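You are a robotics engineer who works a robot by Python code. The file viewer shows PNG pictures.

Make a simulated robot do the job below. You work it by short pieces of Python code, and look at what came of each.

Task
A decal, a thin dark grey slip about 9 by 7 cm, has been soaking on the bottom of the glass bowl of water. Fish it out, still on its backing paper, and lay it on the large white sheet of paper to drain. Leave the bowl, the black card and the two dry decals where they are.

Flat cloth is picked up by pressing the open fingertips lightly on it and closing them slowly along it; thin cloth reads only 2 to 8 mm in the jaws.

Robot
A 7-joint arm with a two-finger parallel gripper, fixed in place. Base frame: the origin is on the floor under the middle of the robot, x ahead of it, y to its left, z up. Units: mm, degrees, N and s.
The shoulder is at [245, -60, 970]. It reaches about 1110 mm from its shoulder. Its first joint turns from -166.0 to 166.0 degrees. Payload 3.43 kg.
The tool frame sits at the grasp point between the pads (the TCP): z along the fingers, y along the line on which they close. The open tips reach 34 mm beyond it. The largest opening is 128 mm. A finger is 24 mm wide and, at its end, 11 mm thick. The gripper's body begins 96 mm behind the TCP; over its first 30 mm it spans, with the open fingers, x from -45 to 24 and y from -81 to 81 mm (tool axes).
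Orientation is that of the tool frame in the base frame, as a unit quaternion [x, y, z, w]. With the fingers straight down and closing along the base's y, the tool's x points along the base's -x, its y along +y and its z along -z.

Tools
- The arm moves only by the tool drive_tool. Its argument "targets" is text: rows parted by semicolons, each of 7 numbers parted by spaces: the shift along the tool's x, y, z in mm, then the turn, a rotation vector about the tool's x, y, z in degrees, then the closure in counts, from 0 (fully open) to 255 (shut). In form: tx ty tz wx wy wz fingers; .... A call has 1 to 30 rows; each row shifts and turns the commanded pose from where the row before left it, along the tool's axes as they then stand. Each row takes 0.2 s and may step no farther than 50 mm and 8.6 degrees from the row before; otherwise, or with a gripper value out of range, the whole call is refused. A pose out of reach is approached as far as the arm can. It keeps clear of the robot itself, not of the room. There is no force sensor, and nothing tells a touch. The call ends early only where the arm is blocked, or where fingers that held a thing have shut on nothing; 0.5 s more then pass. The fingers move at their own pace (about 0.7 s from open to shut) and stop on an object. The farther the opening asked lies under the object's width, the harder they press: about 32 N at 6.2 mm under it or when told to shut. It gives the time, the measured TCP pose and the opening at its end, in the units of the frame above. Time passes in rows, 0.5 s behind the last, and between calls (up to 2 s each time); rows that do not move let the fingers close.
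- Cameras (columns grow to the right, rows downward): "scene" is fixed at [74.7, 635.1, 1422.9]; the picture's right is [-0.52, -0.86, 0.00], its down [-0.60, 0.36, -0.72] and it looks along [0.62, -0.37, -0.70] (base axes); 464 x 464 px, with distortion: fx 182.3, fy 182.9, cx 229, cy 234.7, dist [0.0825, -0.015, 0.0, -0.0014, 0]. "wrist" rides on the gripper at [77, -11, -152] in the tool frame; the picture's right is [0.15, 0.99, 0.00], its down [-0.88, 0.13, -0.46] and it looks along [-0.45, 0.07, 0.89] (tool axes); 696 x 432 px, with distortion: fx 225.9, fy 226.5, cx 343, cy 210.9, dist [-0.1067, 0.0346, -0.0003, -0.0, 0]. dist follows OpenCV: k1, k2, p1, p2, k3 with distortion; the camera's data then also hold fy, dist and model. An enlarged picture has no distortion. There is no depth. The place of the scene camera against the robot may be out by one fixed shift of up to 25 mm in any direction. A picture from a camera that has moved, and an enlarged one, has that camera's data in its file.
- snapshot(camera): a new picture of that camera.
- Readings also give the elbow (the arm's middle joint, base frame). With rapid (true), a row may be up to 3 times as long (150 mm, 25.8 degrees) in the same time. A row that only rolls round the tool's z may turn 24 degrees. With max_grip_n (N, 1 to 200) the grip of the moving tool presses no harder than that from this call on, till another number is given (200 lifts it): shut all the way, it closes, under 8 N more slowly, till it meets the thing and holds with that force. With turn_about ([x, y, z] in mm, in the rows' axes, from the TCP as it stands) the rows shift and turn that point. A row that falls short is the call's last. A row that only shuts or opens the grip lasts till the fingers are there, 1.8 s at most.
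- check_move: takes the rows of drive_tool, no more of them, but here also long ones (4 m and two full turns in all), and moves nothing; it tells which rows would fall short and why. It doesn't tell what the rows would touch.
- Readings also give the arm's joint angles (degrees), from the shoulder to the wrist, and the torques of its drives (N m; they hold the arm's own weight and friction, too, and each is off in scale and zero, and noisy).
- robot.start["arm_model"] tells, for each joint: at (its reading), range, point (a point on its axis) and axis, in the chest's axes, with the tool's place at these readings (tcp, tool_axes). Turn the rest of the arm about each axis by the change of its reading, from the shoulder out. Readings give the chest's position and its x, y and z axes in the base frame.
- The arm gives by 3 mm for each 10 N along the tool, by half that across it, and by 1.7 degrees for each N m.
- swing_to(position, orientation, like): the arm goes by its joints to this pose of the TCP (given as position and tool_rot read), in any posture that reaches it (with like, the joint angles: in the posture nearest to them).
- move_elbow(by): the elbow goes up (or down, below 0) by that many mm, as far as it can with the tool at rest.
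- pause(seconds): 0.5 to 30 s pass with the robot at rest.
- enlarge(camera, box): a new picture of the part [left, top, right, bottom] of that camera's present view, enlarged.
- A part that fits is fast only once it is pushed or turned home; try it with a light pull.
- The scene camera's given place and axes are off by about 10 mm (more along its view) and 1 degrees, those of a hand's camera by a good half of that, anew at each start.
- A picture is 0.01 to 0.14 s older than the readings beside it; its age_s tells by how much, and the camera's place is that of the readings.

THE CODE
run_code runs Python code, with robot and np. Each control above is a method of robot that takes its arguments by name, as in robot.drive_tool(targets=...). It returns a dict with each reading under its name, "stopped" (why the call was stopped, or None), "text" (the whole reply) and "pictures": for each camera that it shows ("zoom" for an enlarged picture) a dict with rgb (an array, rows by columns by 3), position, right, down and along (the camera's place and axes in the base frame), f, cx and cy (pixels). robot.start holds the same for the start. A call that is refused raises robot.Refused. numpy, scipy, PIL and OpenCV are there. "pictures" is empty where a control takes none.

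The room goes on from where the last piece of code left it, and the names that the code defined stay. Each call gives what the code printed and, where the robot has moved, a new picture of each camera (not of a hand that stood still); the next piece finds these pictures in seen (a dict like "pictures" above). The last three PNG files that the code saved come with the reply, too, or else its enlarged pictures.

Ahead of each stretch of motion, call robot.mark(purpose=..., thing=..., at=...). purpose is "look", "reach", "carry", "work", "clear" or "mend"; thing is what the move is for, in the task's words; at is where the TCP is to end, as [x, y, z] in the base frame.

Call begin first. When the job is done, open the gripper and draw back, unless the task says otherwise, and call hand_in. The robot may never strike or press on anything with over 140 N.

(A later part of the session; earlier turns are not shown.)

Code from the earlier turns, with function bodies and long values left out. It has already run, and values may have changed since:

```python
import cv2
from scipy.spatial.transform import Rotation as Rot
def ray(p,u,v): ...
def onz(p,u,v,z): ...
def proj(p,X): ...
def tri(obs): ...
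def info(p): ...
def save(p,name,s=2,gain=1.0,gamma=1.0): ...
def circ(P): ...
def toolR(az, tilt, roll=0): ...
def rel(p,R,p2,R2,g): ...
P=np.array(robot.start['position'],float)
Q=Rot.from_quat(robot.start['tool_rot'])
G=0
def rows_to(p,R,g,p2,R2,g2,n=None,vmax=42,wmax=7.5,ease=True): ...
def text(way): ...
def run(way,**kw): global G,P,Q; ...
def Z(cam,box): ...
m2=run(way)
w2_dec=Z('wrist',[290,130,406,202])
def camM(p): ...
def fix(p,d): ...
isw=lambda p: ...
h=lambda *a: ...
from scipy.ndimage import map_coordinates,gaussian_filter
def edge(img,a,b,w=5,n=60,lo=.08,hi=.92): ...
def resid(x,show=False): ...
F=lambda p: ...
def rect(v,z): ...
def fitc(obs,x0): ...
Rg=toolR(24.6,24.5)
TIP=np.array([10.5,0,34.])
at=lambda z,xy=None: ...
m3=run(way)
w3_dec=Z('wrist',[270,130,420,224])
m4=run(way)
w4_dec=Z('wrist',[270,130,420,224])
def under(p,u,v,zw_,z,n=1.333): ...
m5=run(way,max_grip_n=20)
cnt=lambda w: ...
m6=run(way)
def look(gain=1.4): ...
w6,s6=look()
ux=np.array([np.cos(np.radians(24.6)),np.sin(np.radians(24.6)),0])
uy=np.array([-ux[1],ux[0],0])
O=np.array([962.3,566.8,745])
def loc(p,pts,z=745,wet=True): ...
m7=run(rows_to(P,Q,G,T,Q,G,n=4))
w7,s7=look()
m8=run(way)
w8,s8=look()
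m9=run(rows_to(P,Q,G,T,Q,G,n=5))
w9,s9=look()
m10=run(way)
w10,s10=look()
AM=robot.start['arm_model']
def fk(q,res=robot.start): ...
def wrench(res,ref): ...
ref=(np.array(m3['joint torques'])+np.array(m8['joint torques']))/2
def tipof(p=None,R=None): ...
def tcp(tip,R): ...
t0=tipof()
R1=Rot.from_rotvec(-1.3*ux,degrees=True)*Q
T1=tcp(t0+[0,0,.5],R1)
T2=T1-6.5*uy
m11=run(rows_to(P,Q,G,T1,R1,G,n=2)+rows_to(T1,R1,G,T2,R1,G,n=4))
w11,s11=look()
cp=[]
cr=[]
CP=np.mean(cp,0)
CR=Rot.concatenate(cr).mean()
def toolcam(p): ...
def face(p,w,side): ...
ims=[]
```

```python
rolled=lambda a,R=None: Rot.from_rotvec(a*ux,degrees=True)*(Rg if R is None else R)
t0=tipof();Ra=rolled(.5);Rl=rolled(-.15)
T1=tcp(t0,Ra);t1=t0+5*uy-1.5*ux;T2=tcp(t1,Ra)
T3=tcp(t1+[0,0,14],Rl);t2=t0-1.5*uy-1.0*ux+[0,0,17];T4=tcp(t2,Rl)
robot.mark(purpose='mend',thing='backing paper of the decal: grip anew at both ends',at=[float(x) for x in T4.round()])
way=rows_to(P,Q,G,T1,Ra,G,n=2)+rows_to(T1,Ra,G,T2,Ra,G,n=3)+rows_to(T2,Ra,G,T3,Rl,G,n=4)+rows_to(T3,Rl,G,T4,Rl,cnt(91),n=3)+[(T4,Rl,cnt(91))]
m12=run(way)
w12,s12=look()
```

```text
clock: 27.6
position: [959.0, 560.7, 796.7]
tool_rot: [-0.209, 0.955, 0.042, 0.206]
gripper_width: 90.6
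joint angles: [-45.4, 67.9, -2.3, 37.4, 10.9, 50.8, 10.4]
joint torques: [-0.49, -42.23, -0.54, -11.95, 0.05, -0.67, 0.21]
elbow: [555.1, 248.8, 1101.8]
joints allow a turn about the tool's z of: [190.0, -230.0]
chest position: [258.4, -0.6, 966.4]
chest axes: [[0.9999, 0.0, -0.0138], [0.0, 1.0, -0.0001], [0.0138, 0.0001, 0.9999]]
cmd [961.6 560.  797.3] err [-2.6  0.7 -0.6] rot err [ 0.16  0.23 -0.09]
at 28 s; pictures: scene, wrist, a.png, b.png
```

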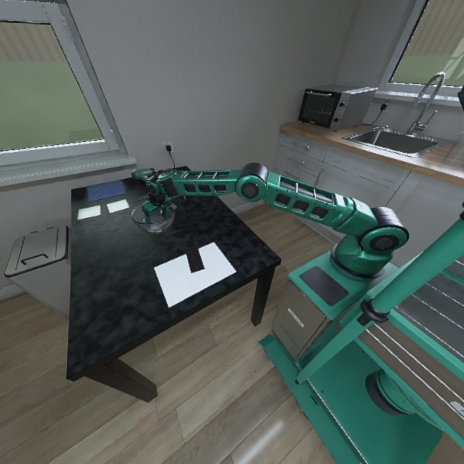

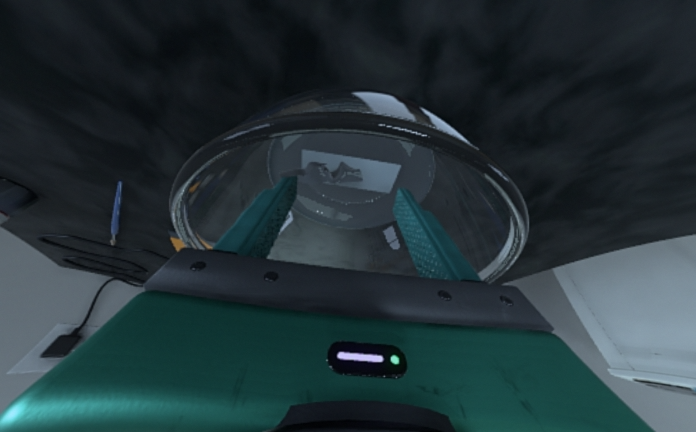

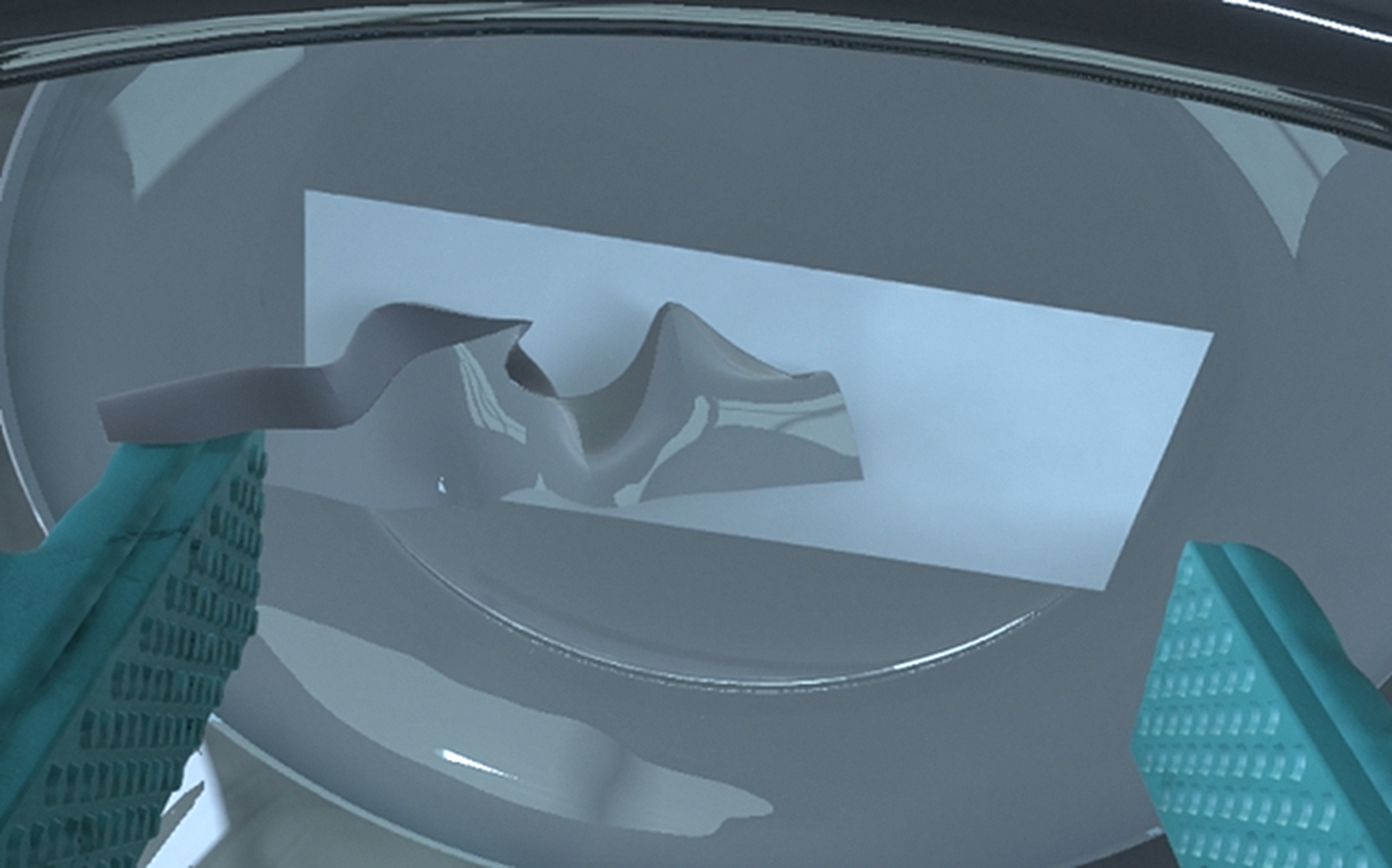

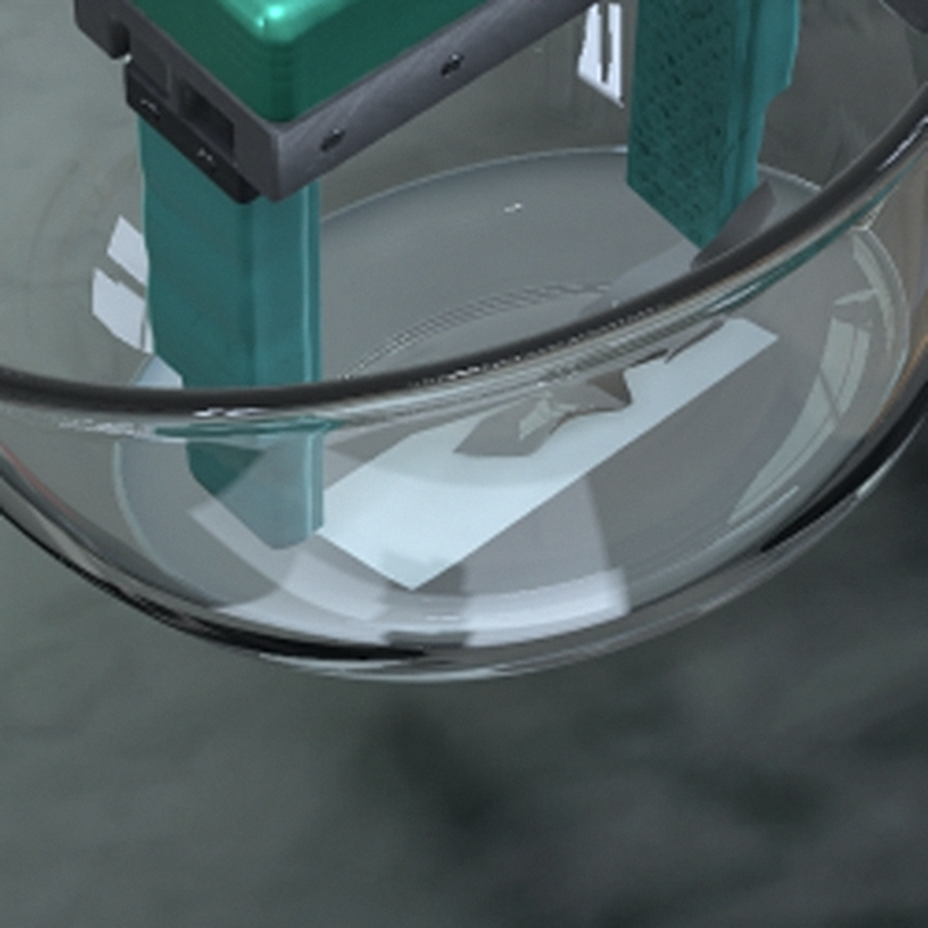

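```python
e=Z('wrist',[268,150,338,194]);save(e,'a.png',2,2.0)
e=Z('scene',[154,211,172,229]);save(e,'b.png',2,1.7)
print('backing',loc(w12,[(304,189),(1215,333),(1104,590)]))
print('film',loc(w12,[(832,372),(863,479)]))
print('tips',loc(w12,[(265,412),(1188,542)],761.4,False))
```

```text
backing [[-20.8 -49. ]
 [-19.8  38.9]
 [ 16.   38.5]]
film [[-8.3  3.6]
 [ 5.1  9.4]]
tips [[ -3.3 -50.8]
 [ -3.4  40.5]]
at 28 s; pictures: a.png, b.png
```

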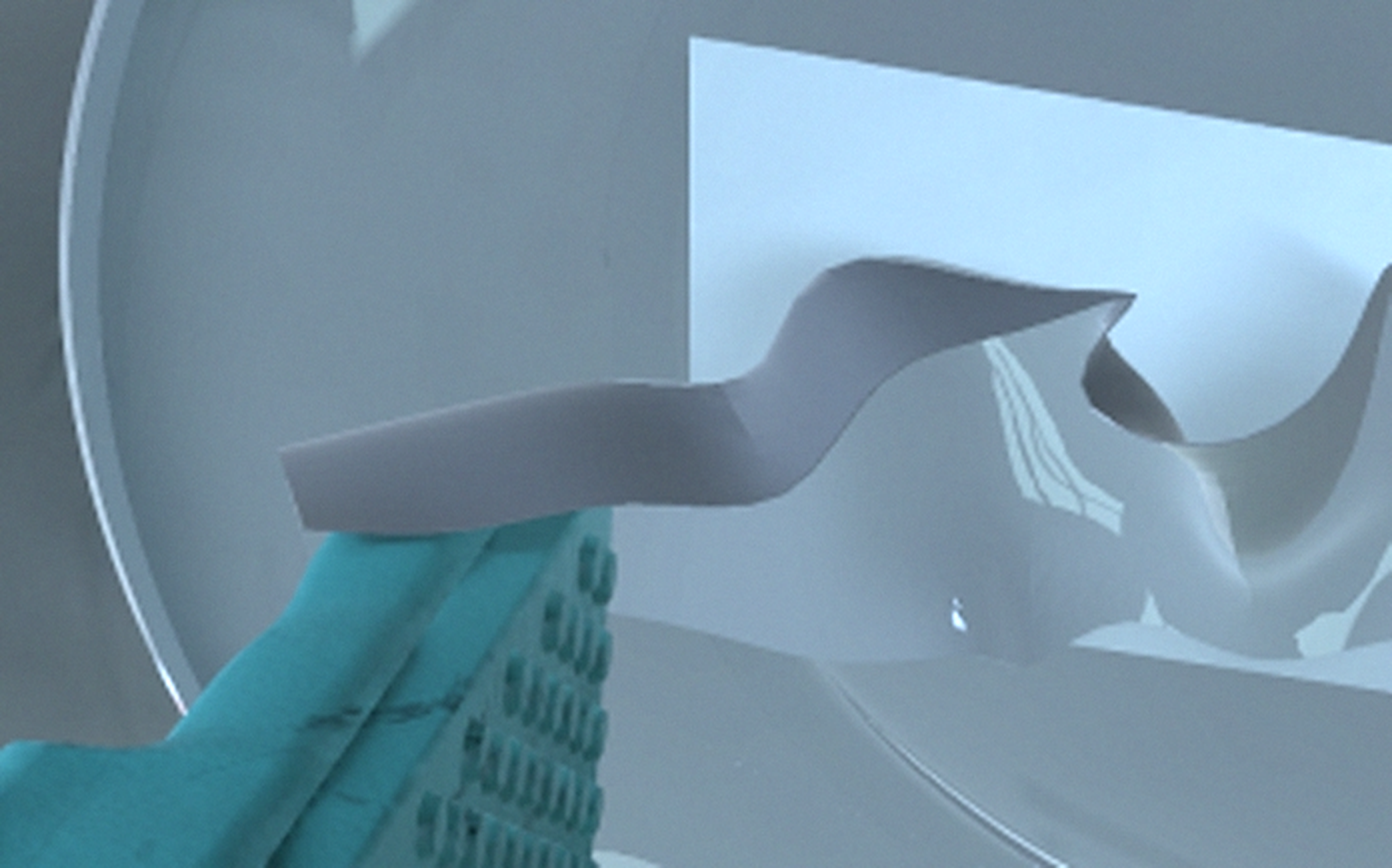

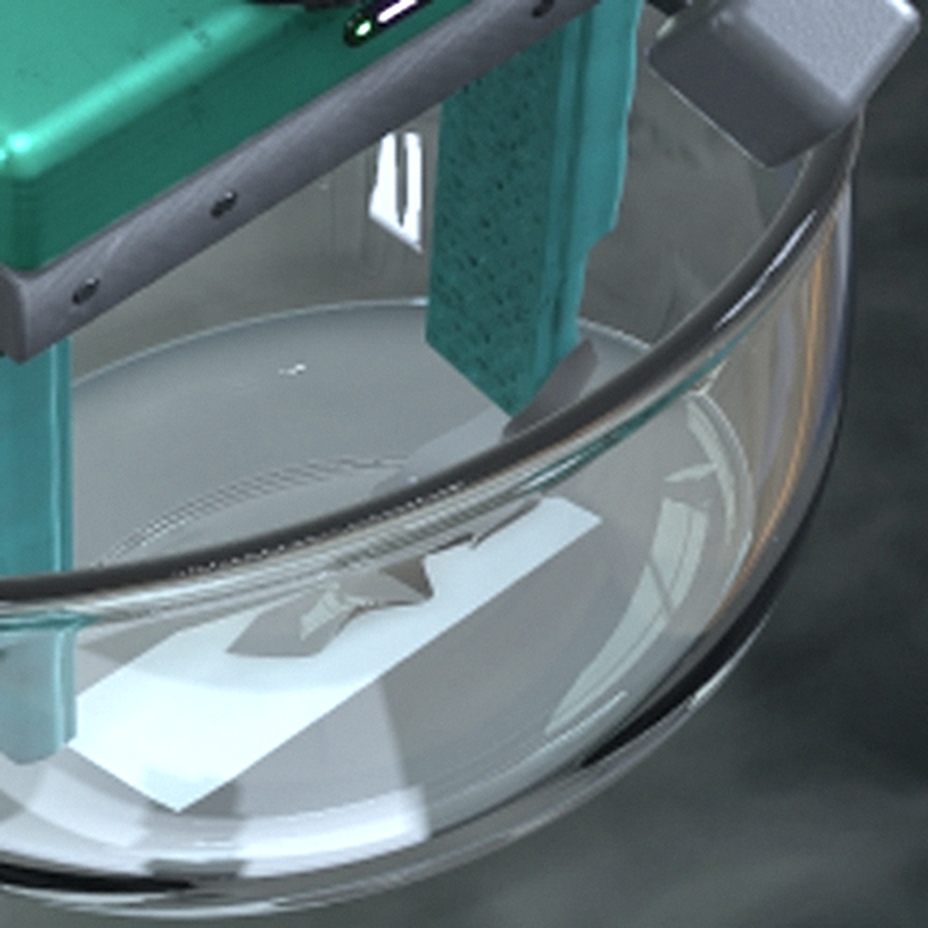

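```python
Cb=tipof()+0.5*ux;Cb[2]=0   # commanded tip place for the backing's centre
Rb=rolled(-.45)
T1=tcp(Cb+4*uy+[0,0,756],Rb);T2=tcp(Cb+4*uy+[0,0,741.5],Rb)
robot.mark(purpose='mend',thing='decal: lay it back on its backing paper',at=[float(x) for x in T2.round()])
way=rows_to(P,Q,G,T1,Rb,cnt(66),n=5)+[(T1,Rb,cnt(66))]+rows_to(T1,Rb,cnt(66),T2,Rb,cnt(66),n=6)
m13=run(way);print(wrench(m13,ref))
w13,s13=look()
```

```text
clock: 30.6
position: [958.8, 563.4, 783.3]
tool_rot: [-0.209, 0.954, 0.045, 0.209]
gripper_width: 65.4
joint angles: [-45.5, 68.9, -2.1, 37.4, 10.9, 49.5, 10.6]
joint torques: [-0.73, -32.52, -0.16, -7.32, -0.09, 0.45, 0.2]
elbow: [554.0, 253.4, 1090.9]
joints allow a turn about the tool's z of: [180.0, -220.0]
chest position: [258.0, -0.8, 966.5]
chest axes: [[0.9999, 0.0, -0.0134], [0.0, 1.0, 0.0002], [0.0134, -0.0002, 0.9999]]
cmd [960.4 564.  776.8] err [-1.6 -0.6  6.5] rot err [-0.37 -0.2   0.06]
(array([ 0.17, -0.53,  9.35,  0.16]), array([0.38, 0.23, 0.38, 0.09]), array([ 0.11,  1.04,  0.05, -0.62, -0.  ,  0.09, -0.  ]))
at 31 s; pictures: scene, wrist, a.png, b.png
```

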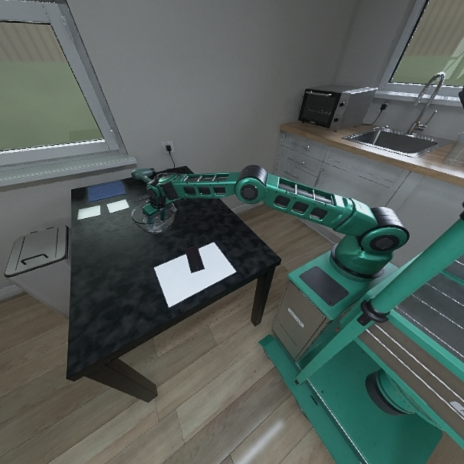

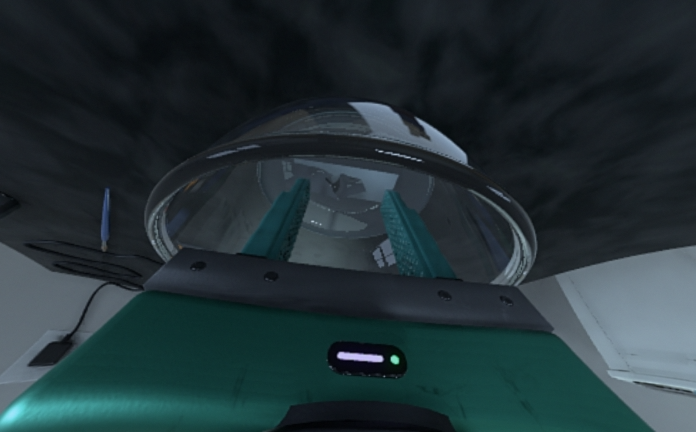

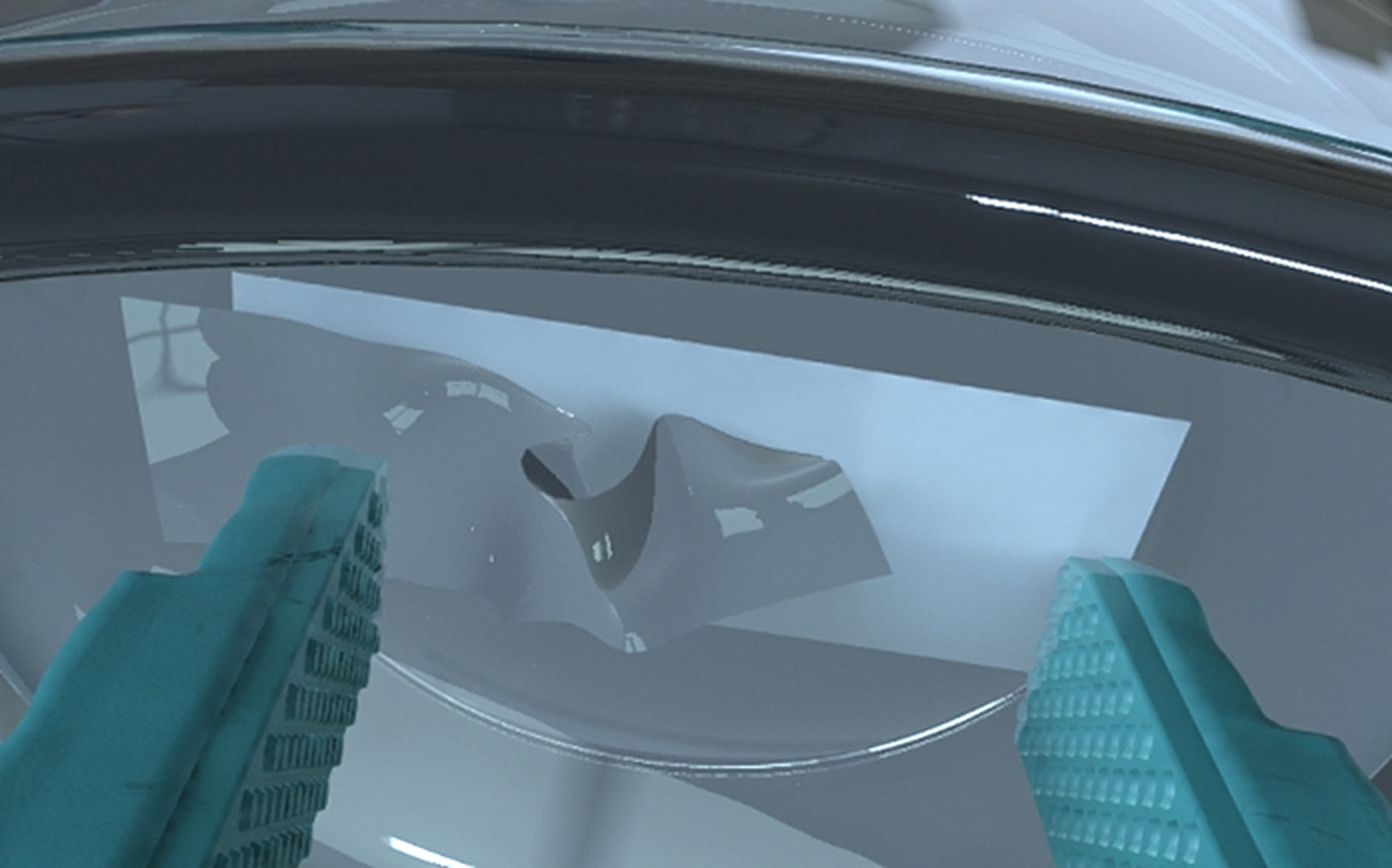

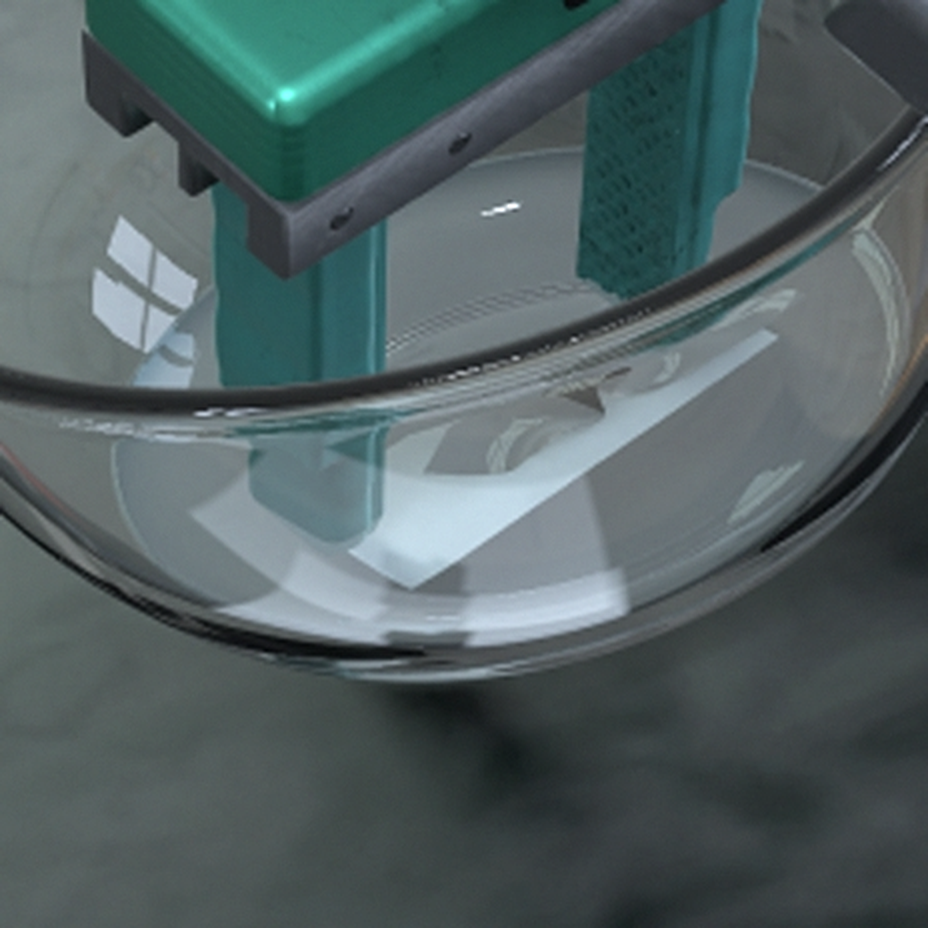

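```python
robot.mark(purpose='work',thing='decal with its backing paper: pinch it up',at=[float(x) for x in P.round()])
way=[(P,Q,cnt(w)) for w in (62,58,54,50,50)]
m14=run(way);print(wrench(m14,ref))
w14,s14=look()
```

```text
clock: 32.2
position: [959.6, 565.1, 783.3]
tool_rot: [-0.208, 0.955, 0.045, 0.208]
gripper_width: 49.0
joint angles: [-45.6, 69.2, -2.1, 36.7, 11.0, 50.0, 10.8]
joint torques: [0.98, -33.2, -0.7, -7.47, 0.29, 0.42, 0.23]
elbow: [556.1, 253.9, 1090.7]
joints allow a turn about the tool's z of: [180.0, -220.0]
chest position: [258.0, -0.7, 966.5]
chest axes: [[0.9999, 0.0, -0.0134], [0.0, 1.0, 0.0001], [0.0134, -0.0001, 0.9999]]
cmd [960.4 564.  776.8] err [-0.8  1.1  6.5] rot err [-0.37 -0.07  0.2 ]
(array([0.12, 1.11, 8.67, 0.02]), array([0.38, 0.23, 0.38, 0.09]), array([ 0.33,  0.93,  0.27, -0.58, -0.03,  0.09, -0.02]))
at 32 s; pictures: scene, wrist, a.png, b.png
```

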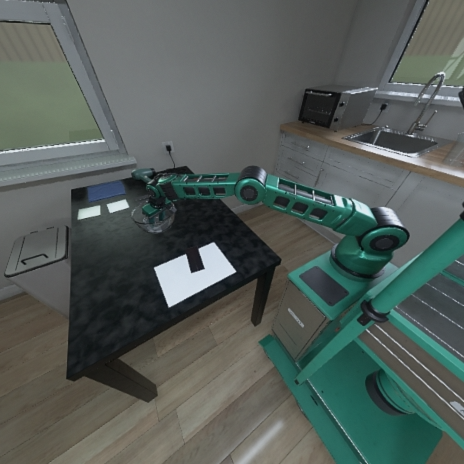

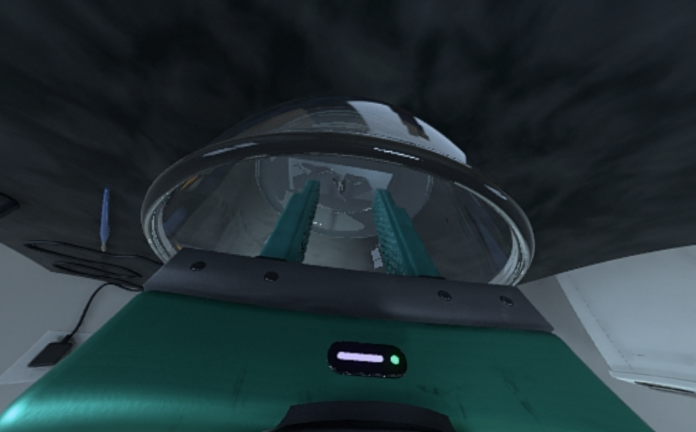

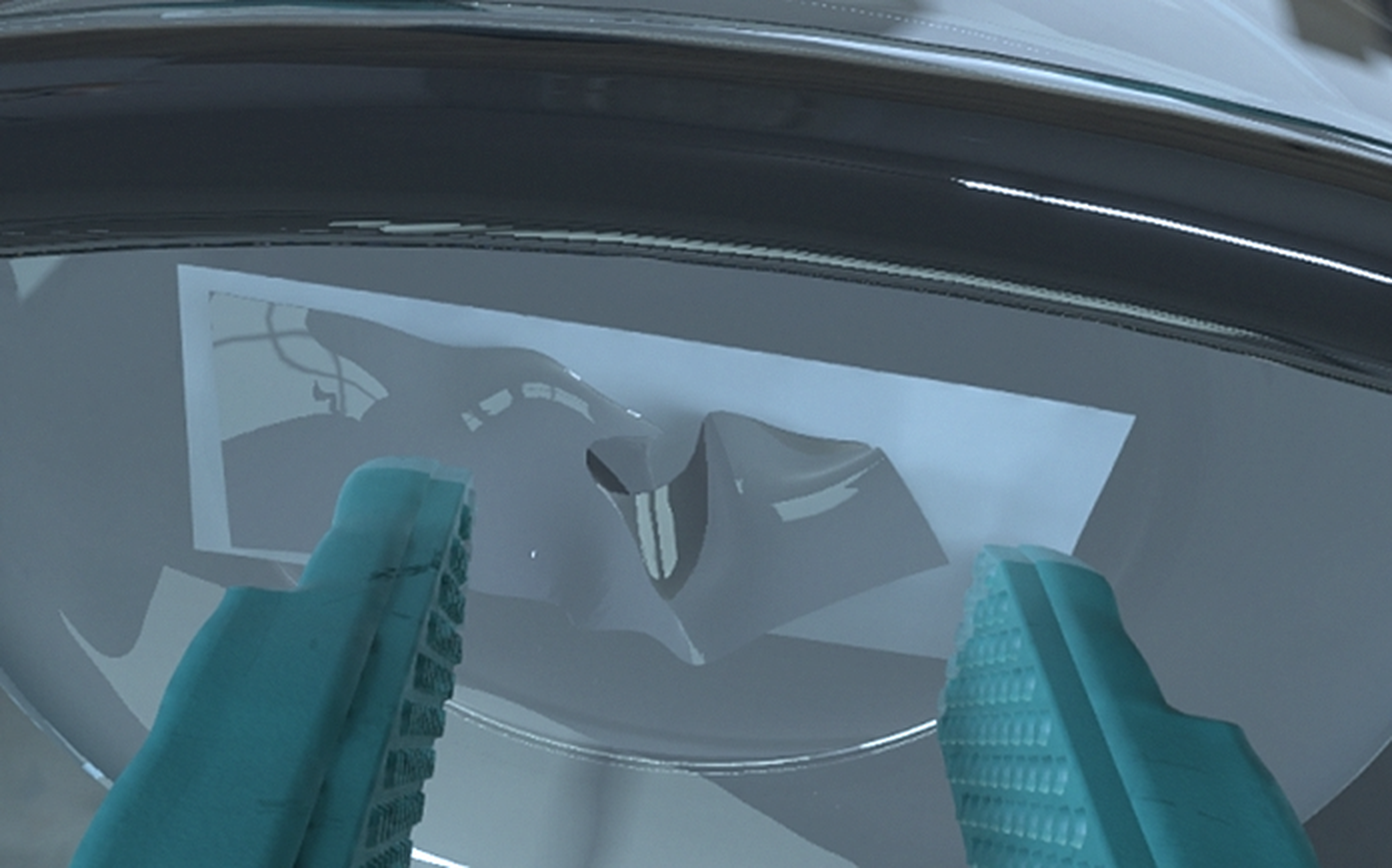

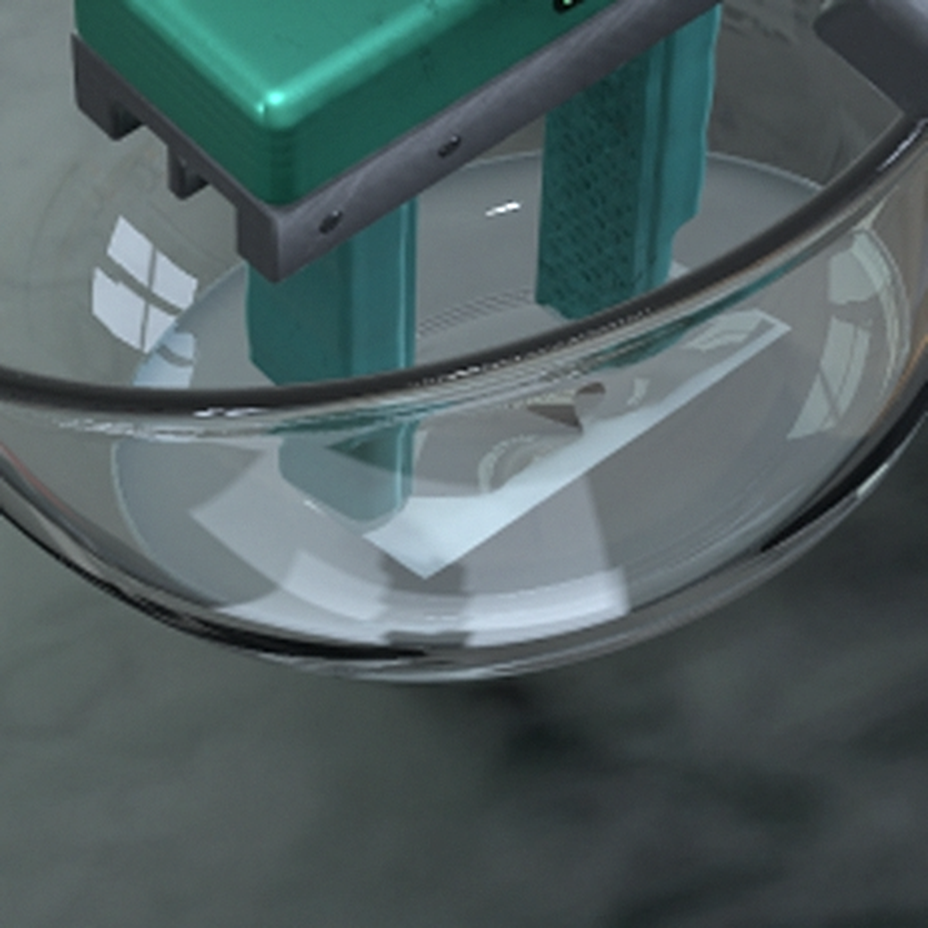

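```python
t0=tipof();Ra=rolled(-1.4)
ta=np.r_[t0[:2],745];T1=tcp(ta,Ra);T2=T1+4.5*uy;T3=tcp(ta+4.5*uy+[0,0,30],Rl)
robot.mark(purpose='mend',thing='decal: smooth it out on its backing paper',at=[float(x) for x in T3.round()])
way=rows_to(P,Q,G,T1,Ra,G,n=2)+rows_to(T1,Ra,G,T2,Ra,G,n=3)+[(T2,Ra,G)]+rows_to(T2,Ra,G,T3,Rl,G,n=6)
m15=run(way)
def look(gain=1.4,box=[270,130,420,224]):
    a=Z('wrist',box);b=Z('scene',[140,210,172,242]);save(a,'a.png',2,gain);save(b,'b.png',2,gain);return a,b
w15,s15=look()
```

```text
clock: 35.9
position: [957.0, 566.7, 809.3]
tool_rot: [-0.21, 0.955, 0.044, 0.204]
gripper_width: 51.5
joint angles: [-45.9, 68.3, -2.7, 34.6, 10.9, 53.5, 10.5]
joint torques: [0.53, -42.41, -0.23, -11.43, 0.07, -0.76, 0.21]
elbow: [554.8, 252.6, 1099.2]
joints allow a turn about the tool's z of: [180.0, -220.0]
chest position: [258.4, -0.6, 966.4]
chest axes: [[0.9999, 0.0, -0.0138], [0.0, 1.0, -0.0001], [0.0138, 0.0001, 0.9999]]
cmd [958.6 567.9 810.3] err [-1.6 -1.2 -1. ] rot err [-0.13  0.4  -0.14]
at 36 s; pictures: scene, wrist, a.png, b.png
```

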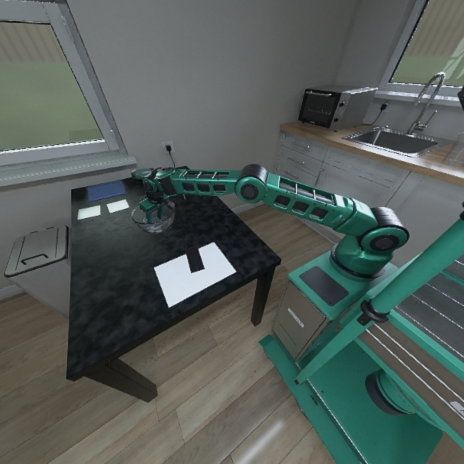

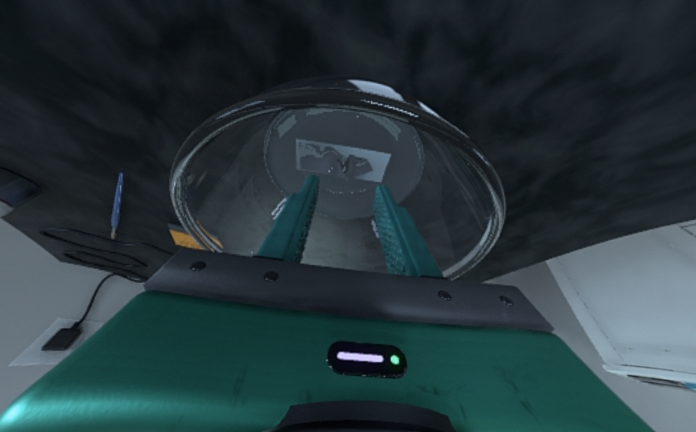

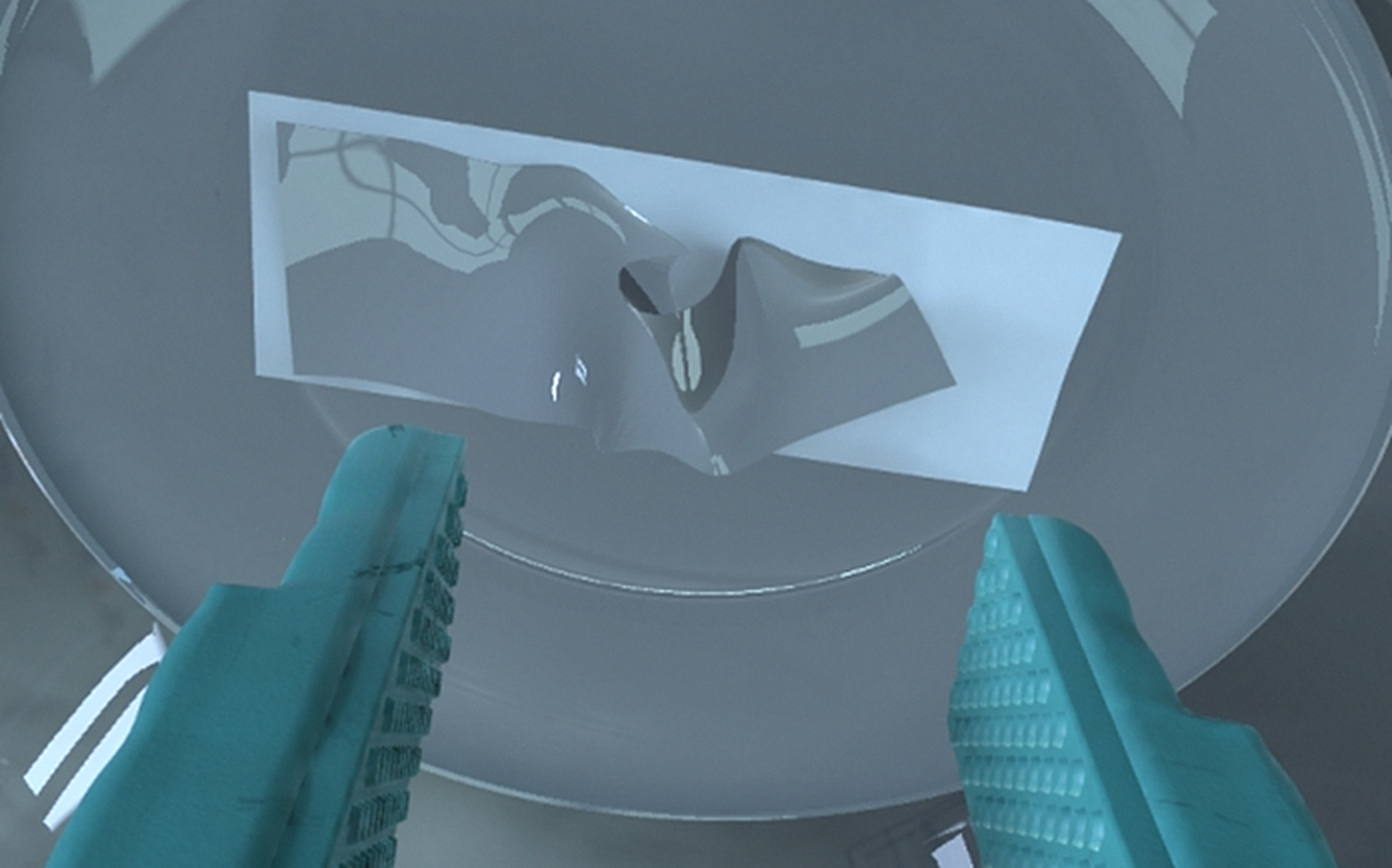

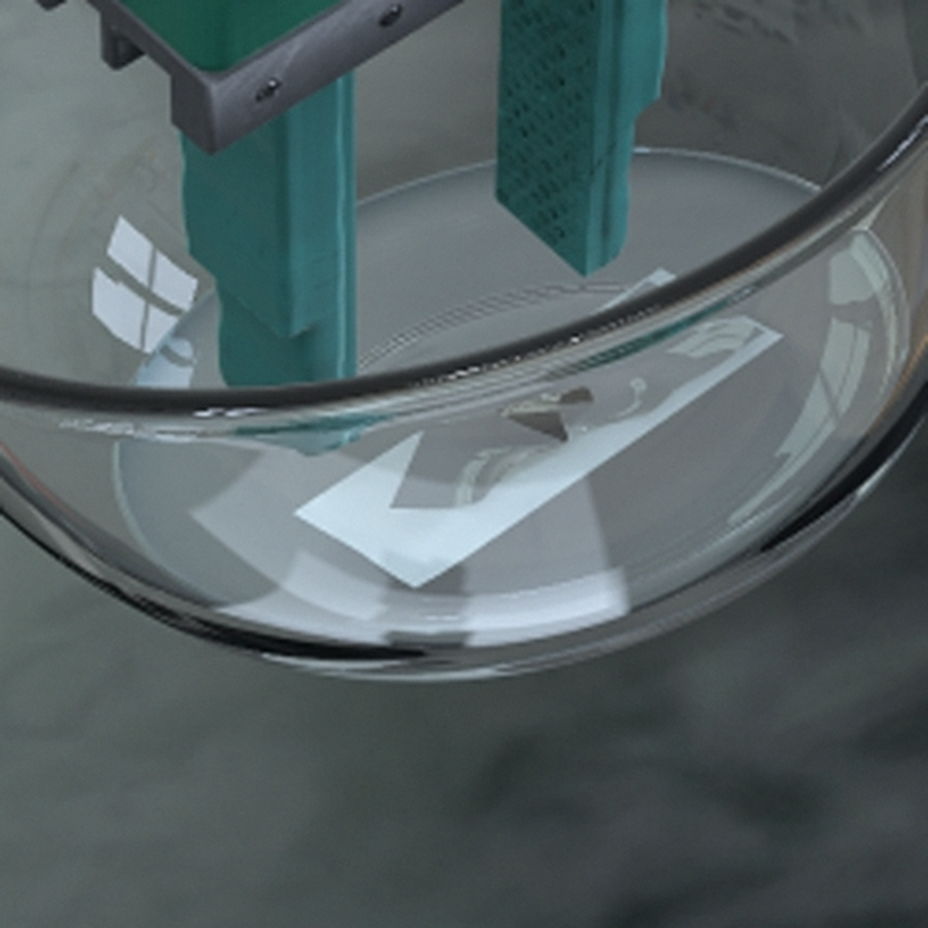

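```python
e=Z('wrist',[330,140,400,184]);save(e,'a.png',2,1.4)
e=Z('scene',[148,216,166,234]);save(e,'b.png',2,1.4)
print('backing',loc(w15,[(248,90),(1122,234),(1076,345),(1028,491),(256,375)]))
print('film',loc(w15,[(276,121),(294,374),(745,237),(897,275),(957,384),(720,474)]))
tz=(np.array(m15['position'])+Rot.from_quat(m15['tool_rot']).apply(TIP));print(tz)
print('tips',loc(w15,[(466,437),(996,514)],tz[2],False))
print('cmd tip',(tipof()-O)@ux,(tipof()-O)@uy)
for a,b in [((897,275),(480,507)),((957,384),(390,507)),((276,121),(757,337))]:
    print([(z,(loc(w15,[a],z)[0],loc(s15,[b],z)[0])) for z in (745,752)])
print(loc(s15,[(783,335),(416,587),(294,514)]))
```

```text
backing [[-19.2 -50.2]
 [-17.7  37.7]
 [ -3.4  37.1]
 [ 17.8  37.5]
 [ 16.9 -50.5]]
film [[-16.1 -47.5]
 [ 16.  -46.2]
 [-10.7   0.3]
 [ -8.8  16.6]
 [  4.1  26. ]
 [ 21.9   2.5]]
[960.924135  568.4479906 773.9758483]
tips [[ -0.7 -24.6]
 [ -0.5  28.3]]
cmd tip 1.605651857138306 2.4777702374429604
[(745, (array([-8.8, 16.6]), array([-11.3,  16.7]))), (752, (array([-12.3,  15.8]), array([-15.8,  19.1])))]
[(745, (array([ 4.1, 26. ]), array([ 2.6, 26.1]))), (752, (array([ 0.3, 25. ]), array([-2. , 28.4])))]
[(745, (array([-16.1, -47.5]), array([-16.2, -45.9]))), (752, (array([-19.5, -46.6]), array([-20.7, -43.1])))]
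[[-19.9 -49.1]
 [-19.1  37.9]
 [ 15.8  37.4]]
at 36 s; pictures: a.png, b.png
```

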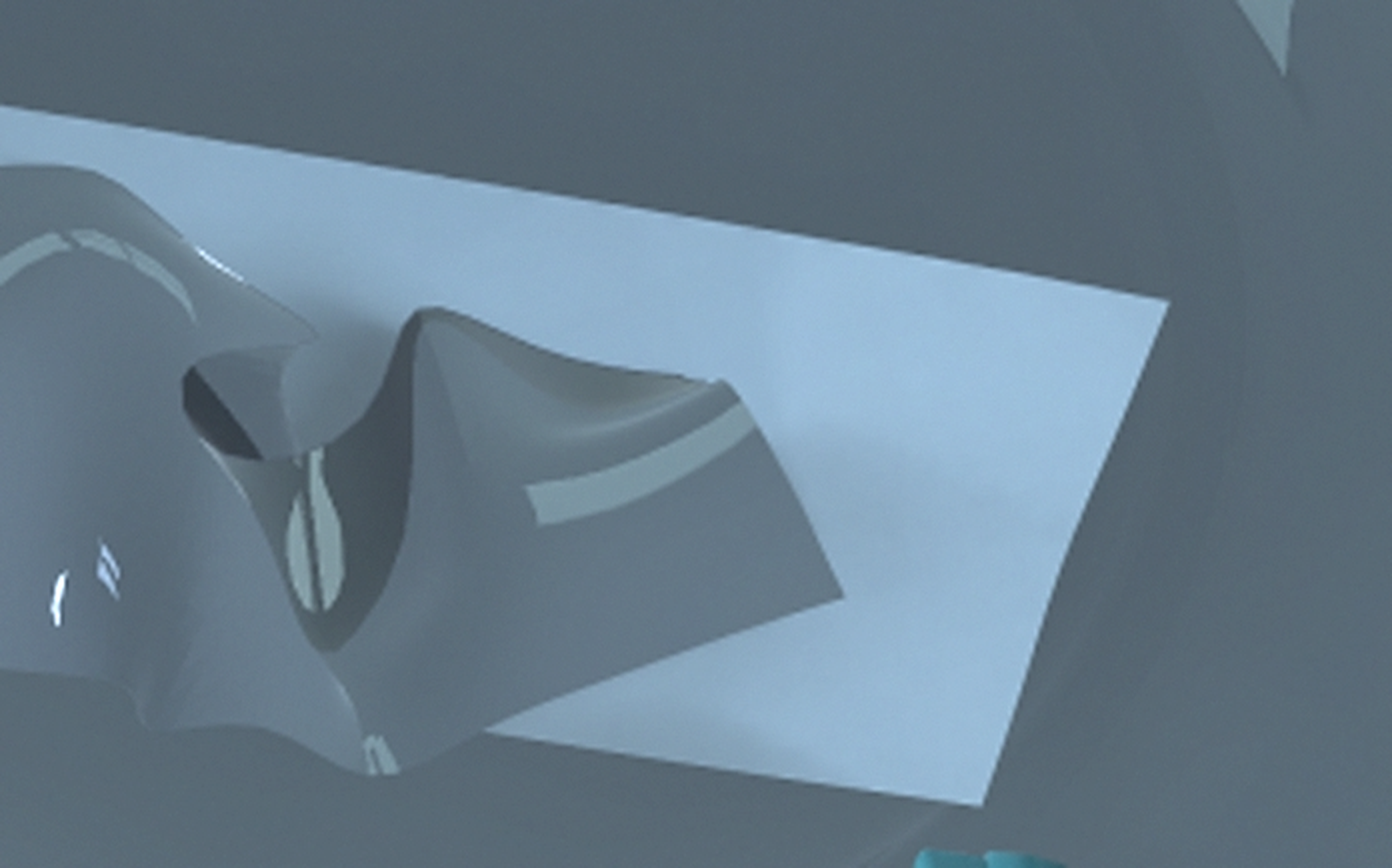

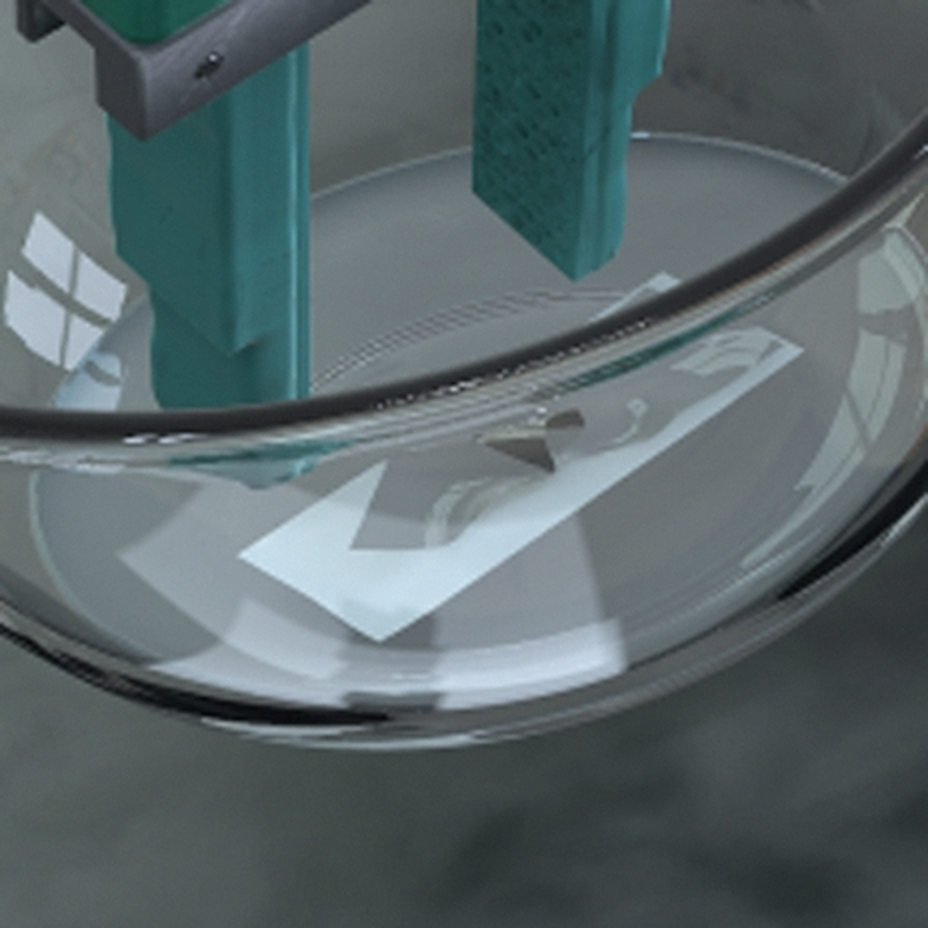

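```python
def pose(x,y,z,yaw=0,roll=-.1,off=(2.0,0.6)):
    R=Rot.from_euler('z',yaw,degrees=True)*rolled(roll)
    t=O+(x+off[0])*ux+(y+off[1])*uy;t[2]=z
    return tcp(t,R),R
T1,R1=pose(-2.8,-13.3,768,5.5);T2,R2=pose(-2.8,-13.3,744.8,5.5)
robot.mark(purpose='mend',thing='decal: smooth it out on its backing paper',at=[float(x) for x in T2.round()])
way=rows_to(P,Q,G,T1,R1,cnt(36.5),n=4)+rows_to(T1,R1,cnt(36.5),T2,R2,cnt(36.5),n=7)
m16=run(way);print(wrench(m16,ref))
w16,s16=look()
```

```text
clock: 38.4
position: [963.1, 550.8, 783.6]
tool_rot: [-0.255, 0.944, 0.054, 0.204]
gripper_width: 36.2
joint angles: [-43.5, 66.7, -1.2, 41.9, 6.9, 46.9, 6.7]
joint torques: [-0.1, -36.68, 0.0, -9.17, 0.07, -0.28, 0.26]
elbow: [560.3, 236.9, 1111.6]
joints allow a turn about the tool's z of: [200.0, -230.0]
chest position: [258.1, -0.7, 966.5]
chest axes: [[0.9999, 0.0, -0.0136], [0.0, 1.0, 0.0001], [0.0136, -0.0001, 0.9999]]
cmd [962.9 552.7 780.1] err [ 0.2 -1.9  3.5] rot err [-0.03  0.14 -0.11]
(array([-0.87, -0.42,  5.83, -0.03]), array([0.38, 0.23, 0.39, 0.09]), array([ 0.37,  0.49,  0.62, -0.31,  0.  ,  0.05, -0.02]))
at 38 s; pictures: scene, wrist, a.png, b.png
```

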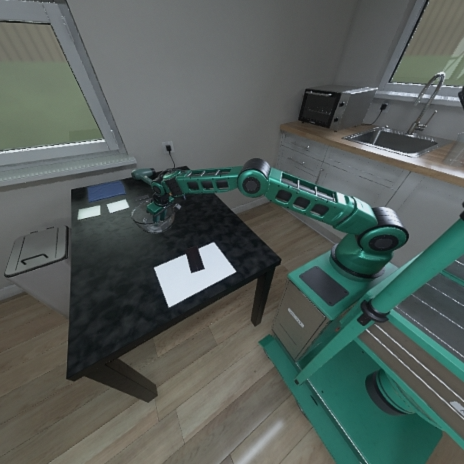

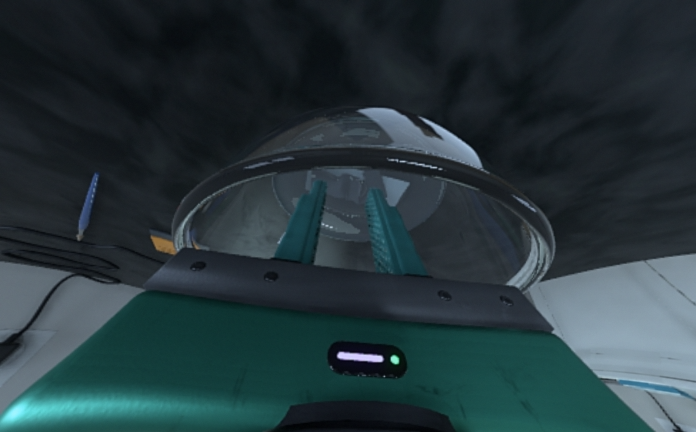

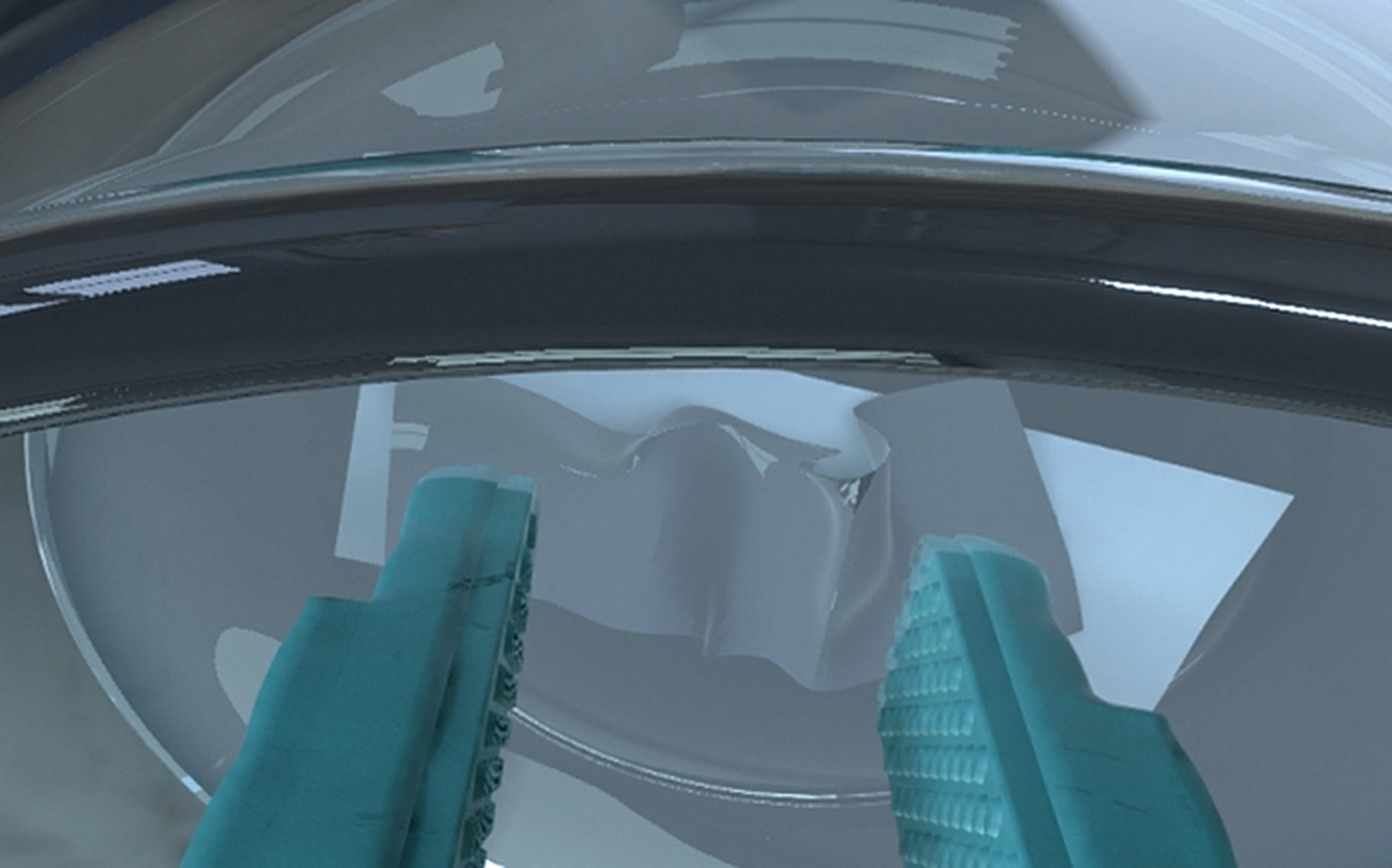

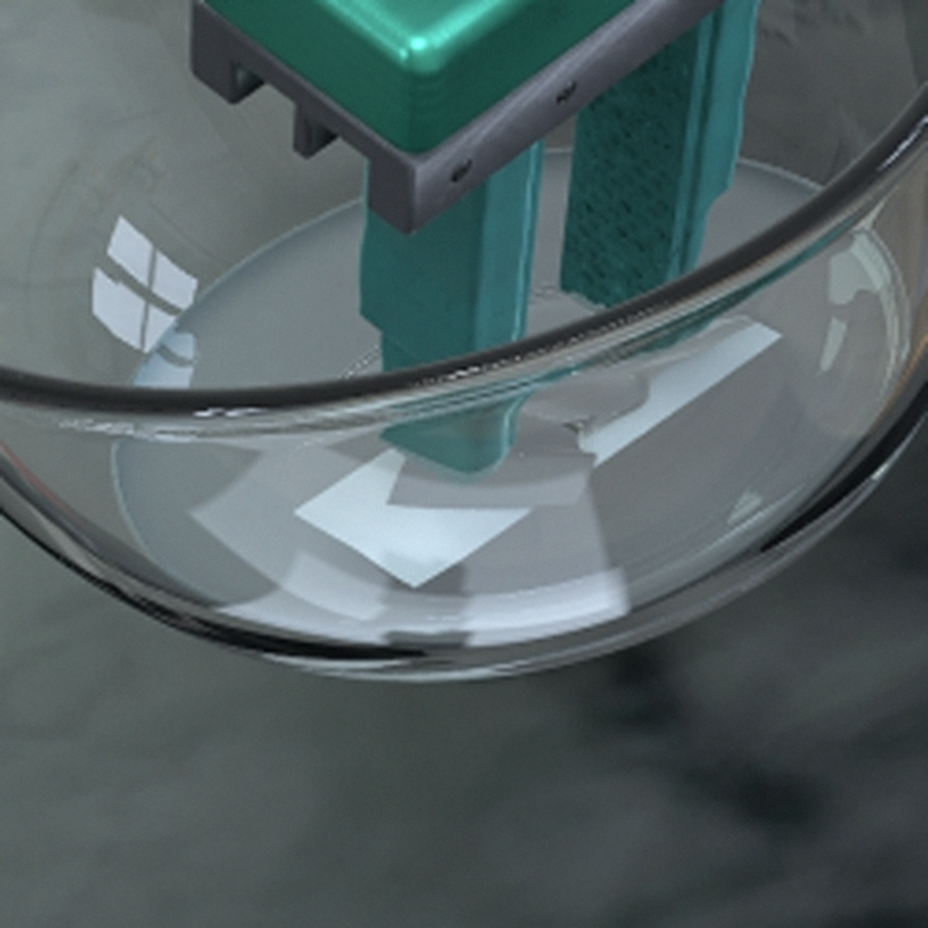

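```python
print('backing',loc(w16,[(1295,496),(334,556),(360,385),(1155,705)]))
f=loc(w16,[(1003,380),(1083,630),(395,385),(385,555)]);print('film',f)
c=loc(w16,[(478,466),(978,537)],745.5);print('contacts',c)
e2=(f[0]-f[1])/np.linalg.norm(f[0]-f[1]);e1=np.array([-e2[1],e2[0]])
print(e2,(c[1]-f[1])@e2,(c[1]-f[1])@e1)
print(loc(w16,[(495,378),(600,428),(535,600)]))
```

```text
backing [[-18.1  37.5]
 [ 16.4 -50.8]
 [ -6.7 -50.6]
 [ 13.4  36.8]]
film [[-23.6   6.4]
 [  4.9  25.3]
 [ -7.6 -47.4]
 [ 14.8 -45.7]]
contacts [[ -0.1 -38.4]
 [ -4.7  10.6]]
[-0.83339746 -0.55267411] 16.124925018886348 6.945271278740178
[[-11.  -38.5]
 [ -7.8 -27.9]
 [ 16.9 -29.8]]
at 38 s; pictures: none, as the robot has not moved
```

```python
T2,R2=pose(-0.3,-5.4,745.3,-1.8)
robot.mark(purpose='mend',thing='decal: smooth it out on its backing paper',at=[float(x) for x in T2.round()])
way=rows_to(P,Q,G,T2,R2,G,n=6,ease=False)
ws=np.linspace(36.5,61,7)[1:]
way=[(P,Q,cnt(ws[0]))]+[(p,R,cnt(ws[min(i+1,5)])) for i,(p,R,g) in enumerate(way)]
m17=run(way);print(wrench(m17,ref))
w17,s17=look()
```

```text
clock: 40.3
position: [961.0, 559.2, 783.4]
tool_rot: [-0.193, 0.958, 0.042, 0.207]
gripper_width: 60.5
joint angles: [-45.5, 68.9, -2.0, 37.4, 11.9, 49.8, 11.5]
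joint torques: [-1.34, -38.54, -0.11, -10.65, -0.04, -0.29, 0.25]
elbow: [556.0, 252.8, 1096.3]
joints allow a turn about the tool's z of: [180.0, -230.0]
chest position: [258.2, -0.6, 966.5]
chest axes: [[0.9999, 0.0, -0.0137], [0.0, 1.0, 0.0], [0.0137, 0.0, 0.9999]]
cmd [961.6 561.4 780.6] err [-0.6 -2.2  2.8] rot err [-0.12  0.11  0.07]
(array([ 0.23, -1.01,  2.94,  0.06]), array([0.38, 0.23, 0.38, 0.09]), array([-0.05,  1.13,  0.16, -0.64,  0.06,  0.09, -0.  ]))
at 40 s; pictures: scene, wrist, a.png, b.png
```

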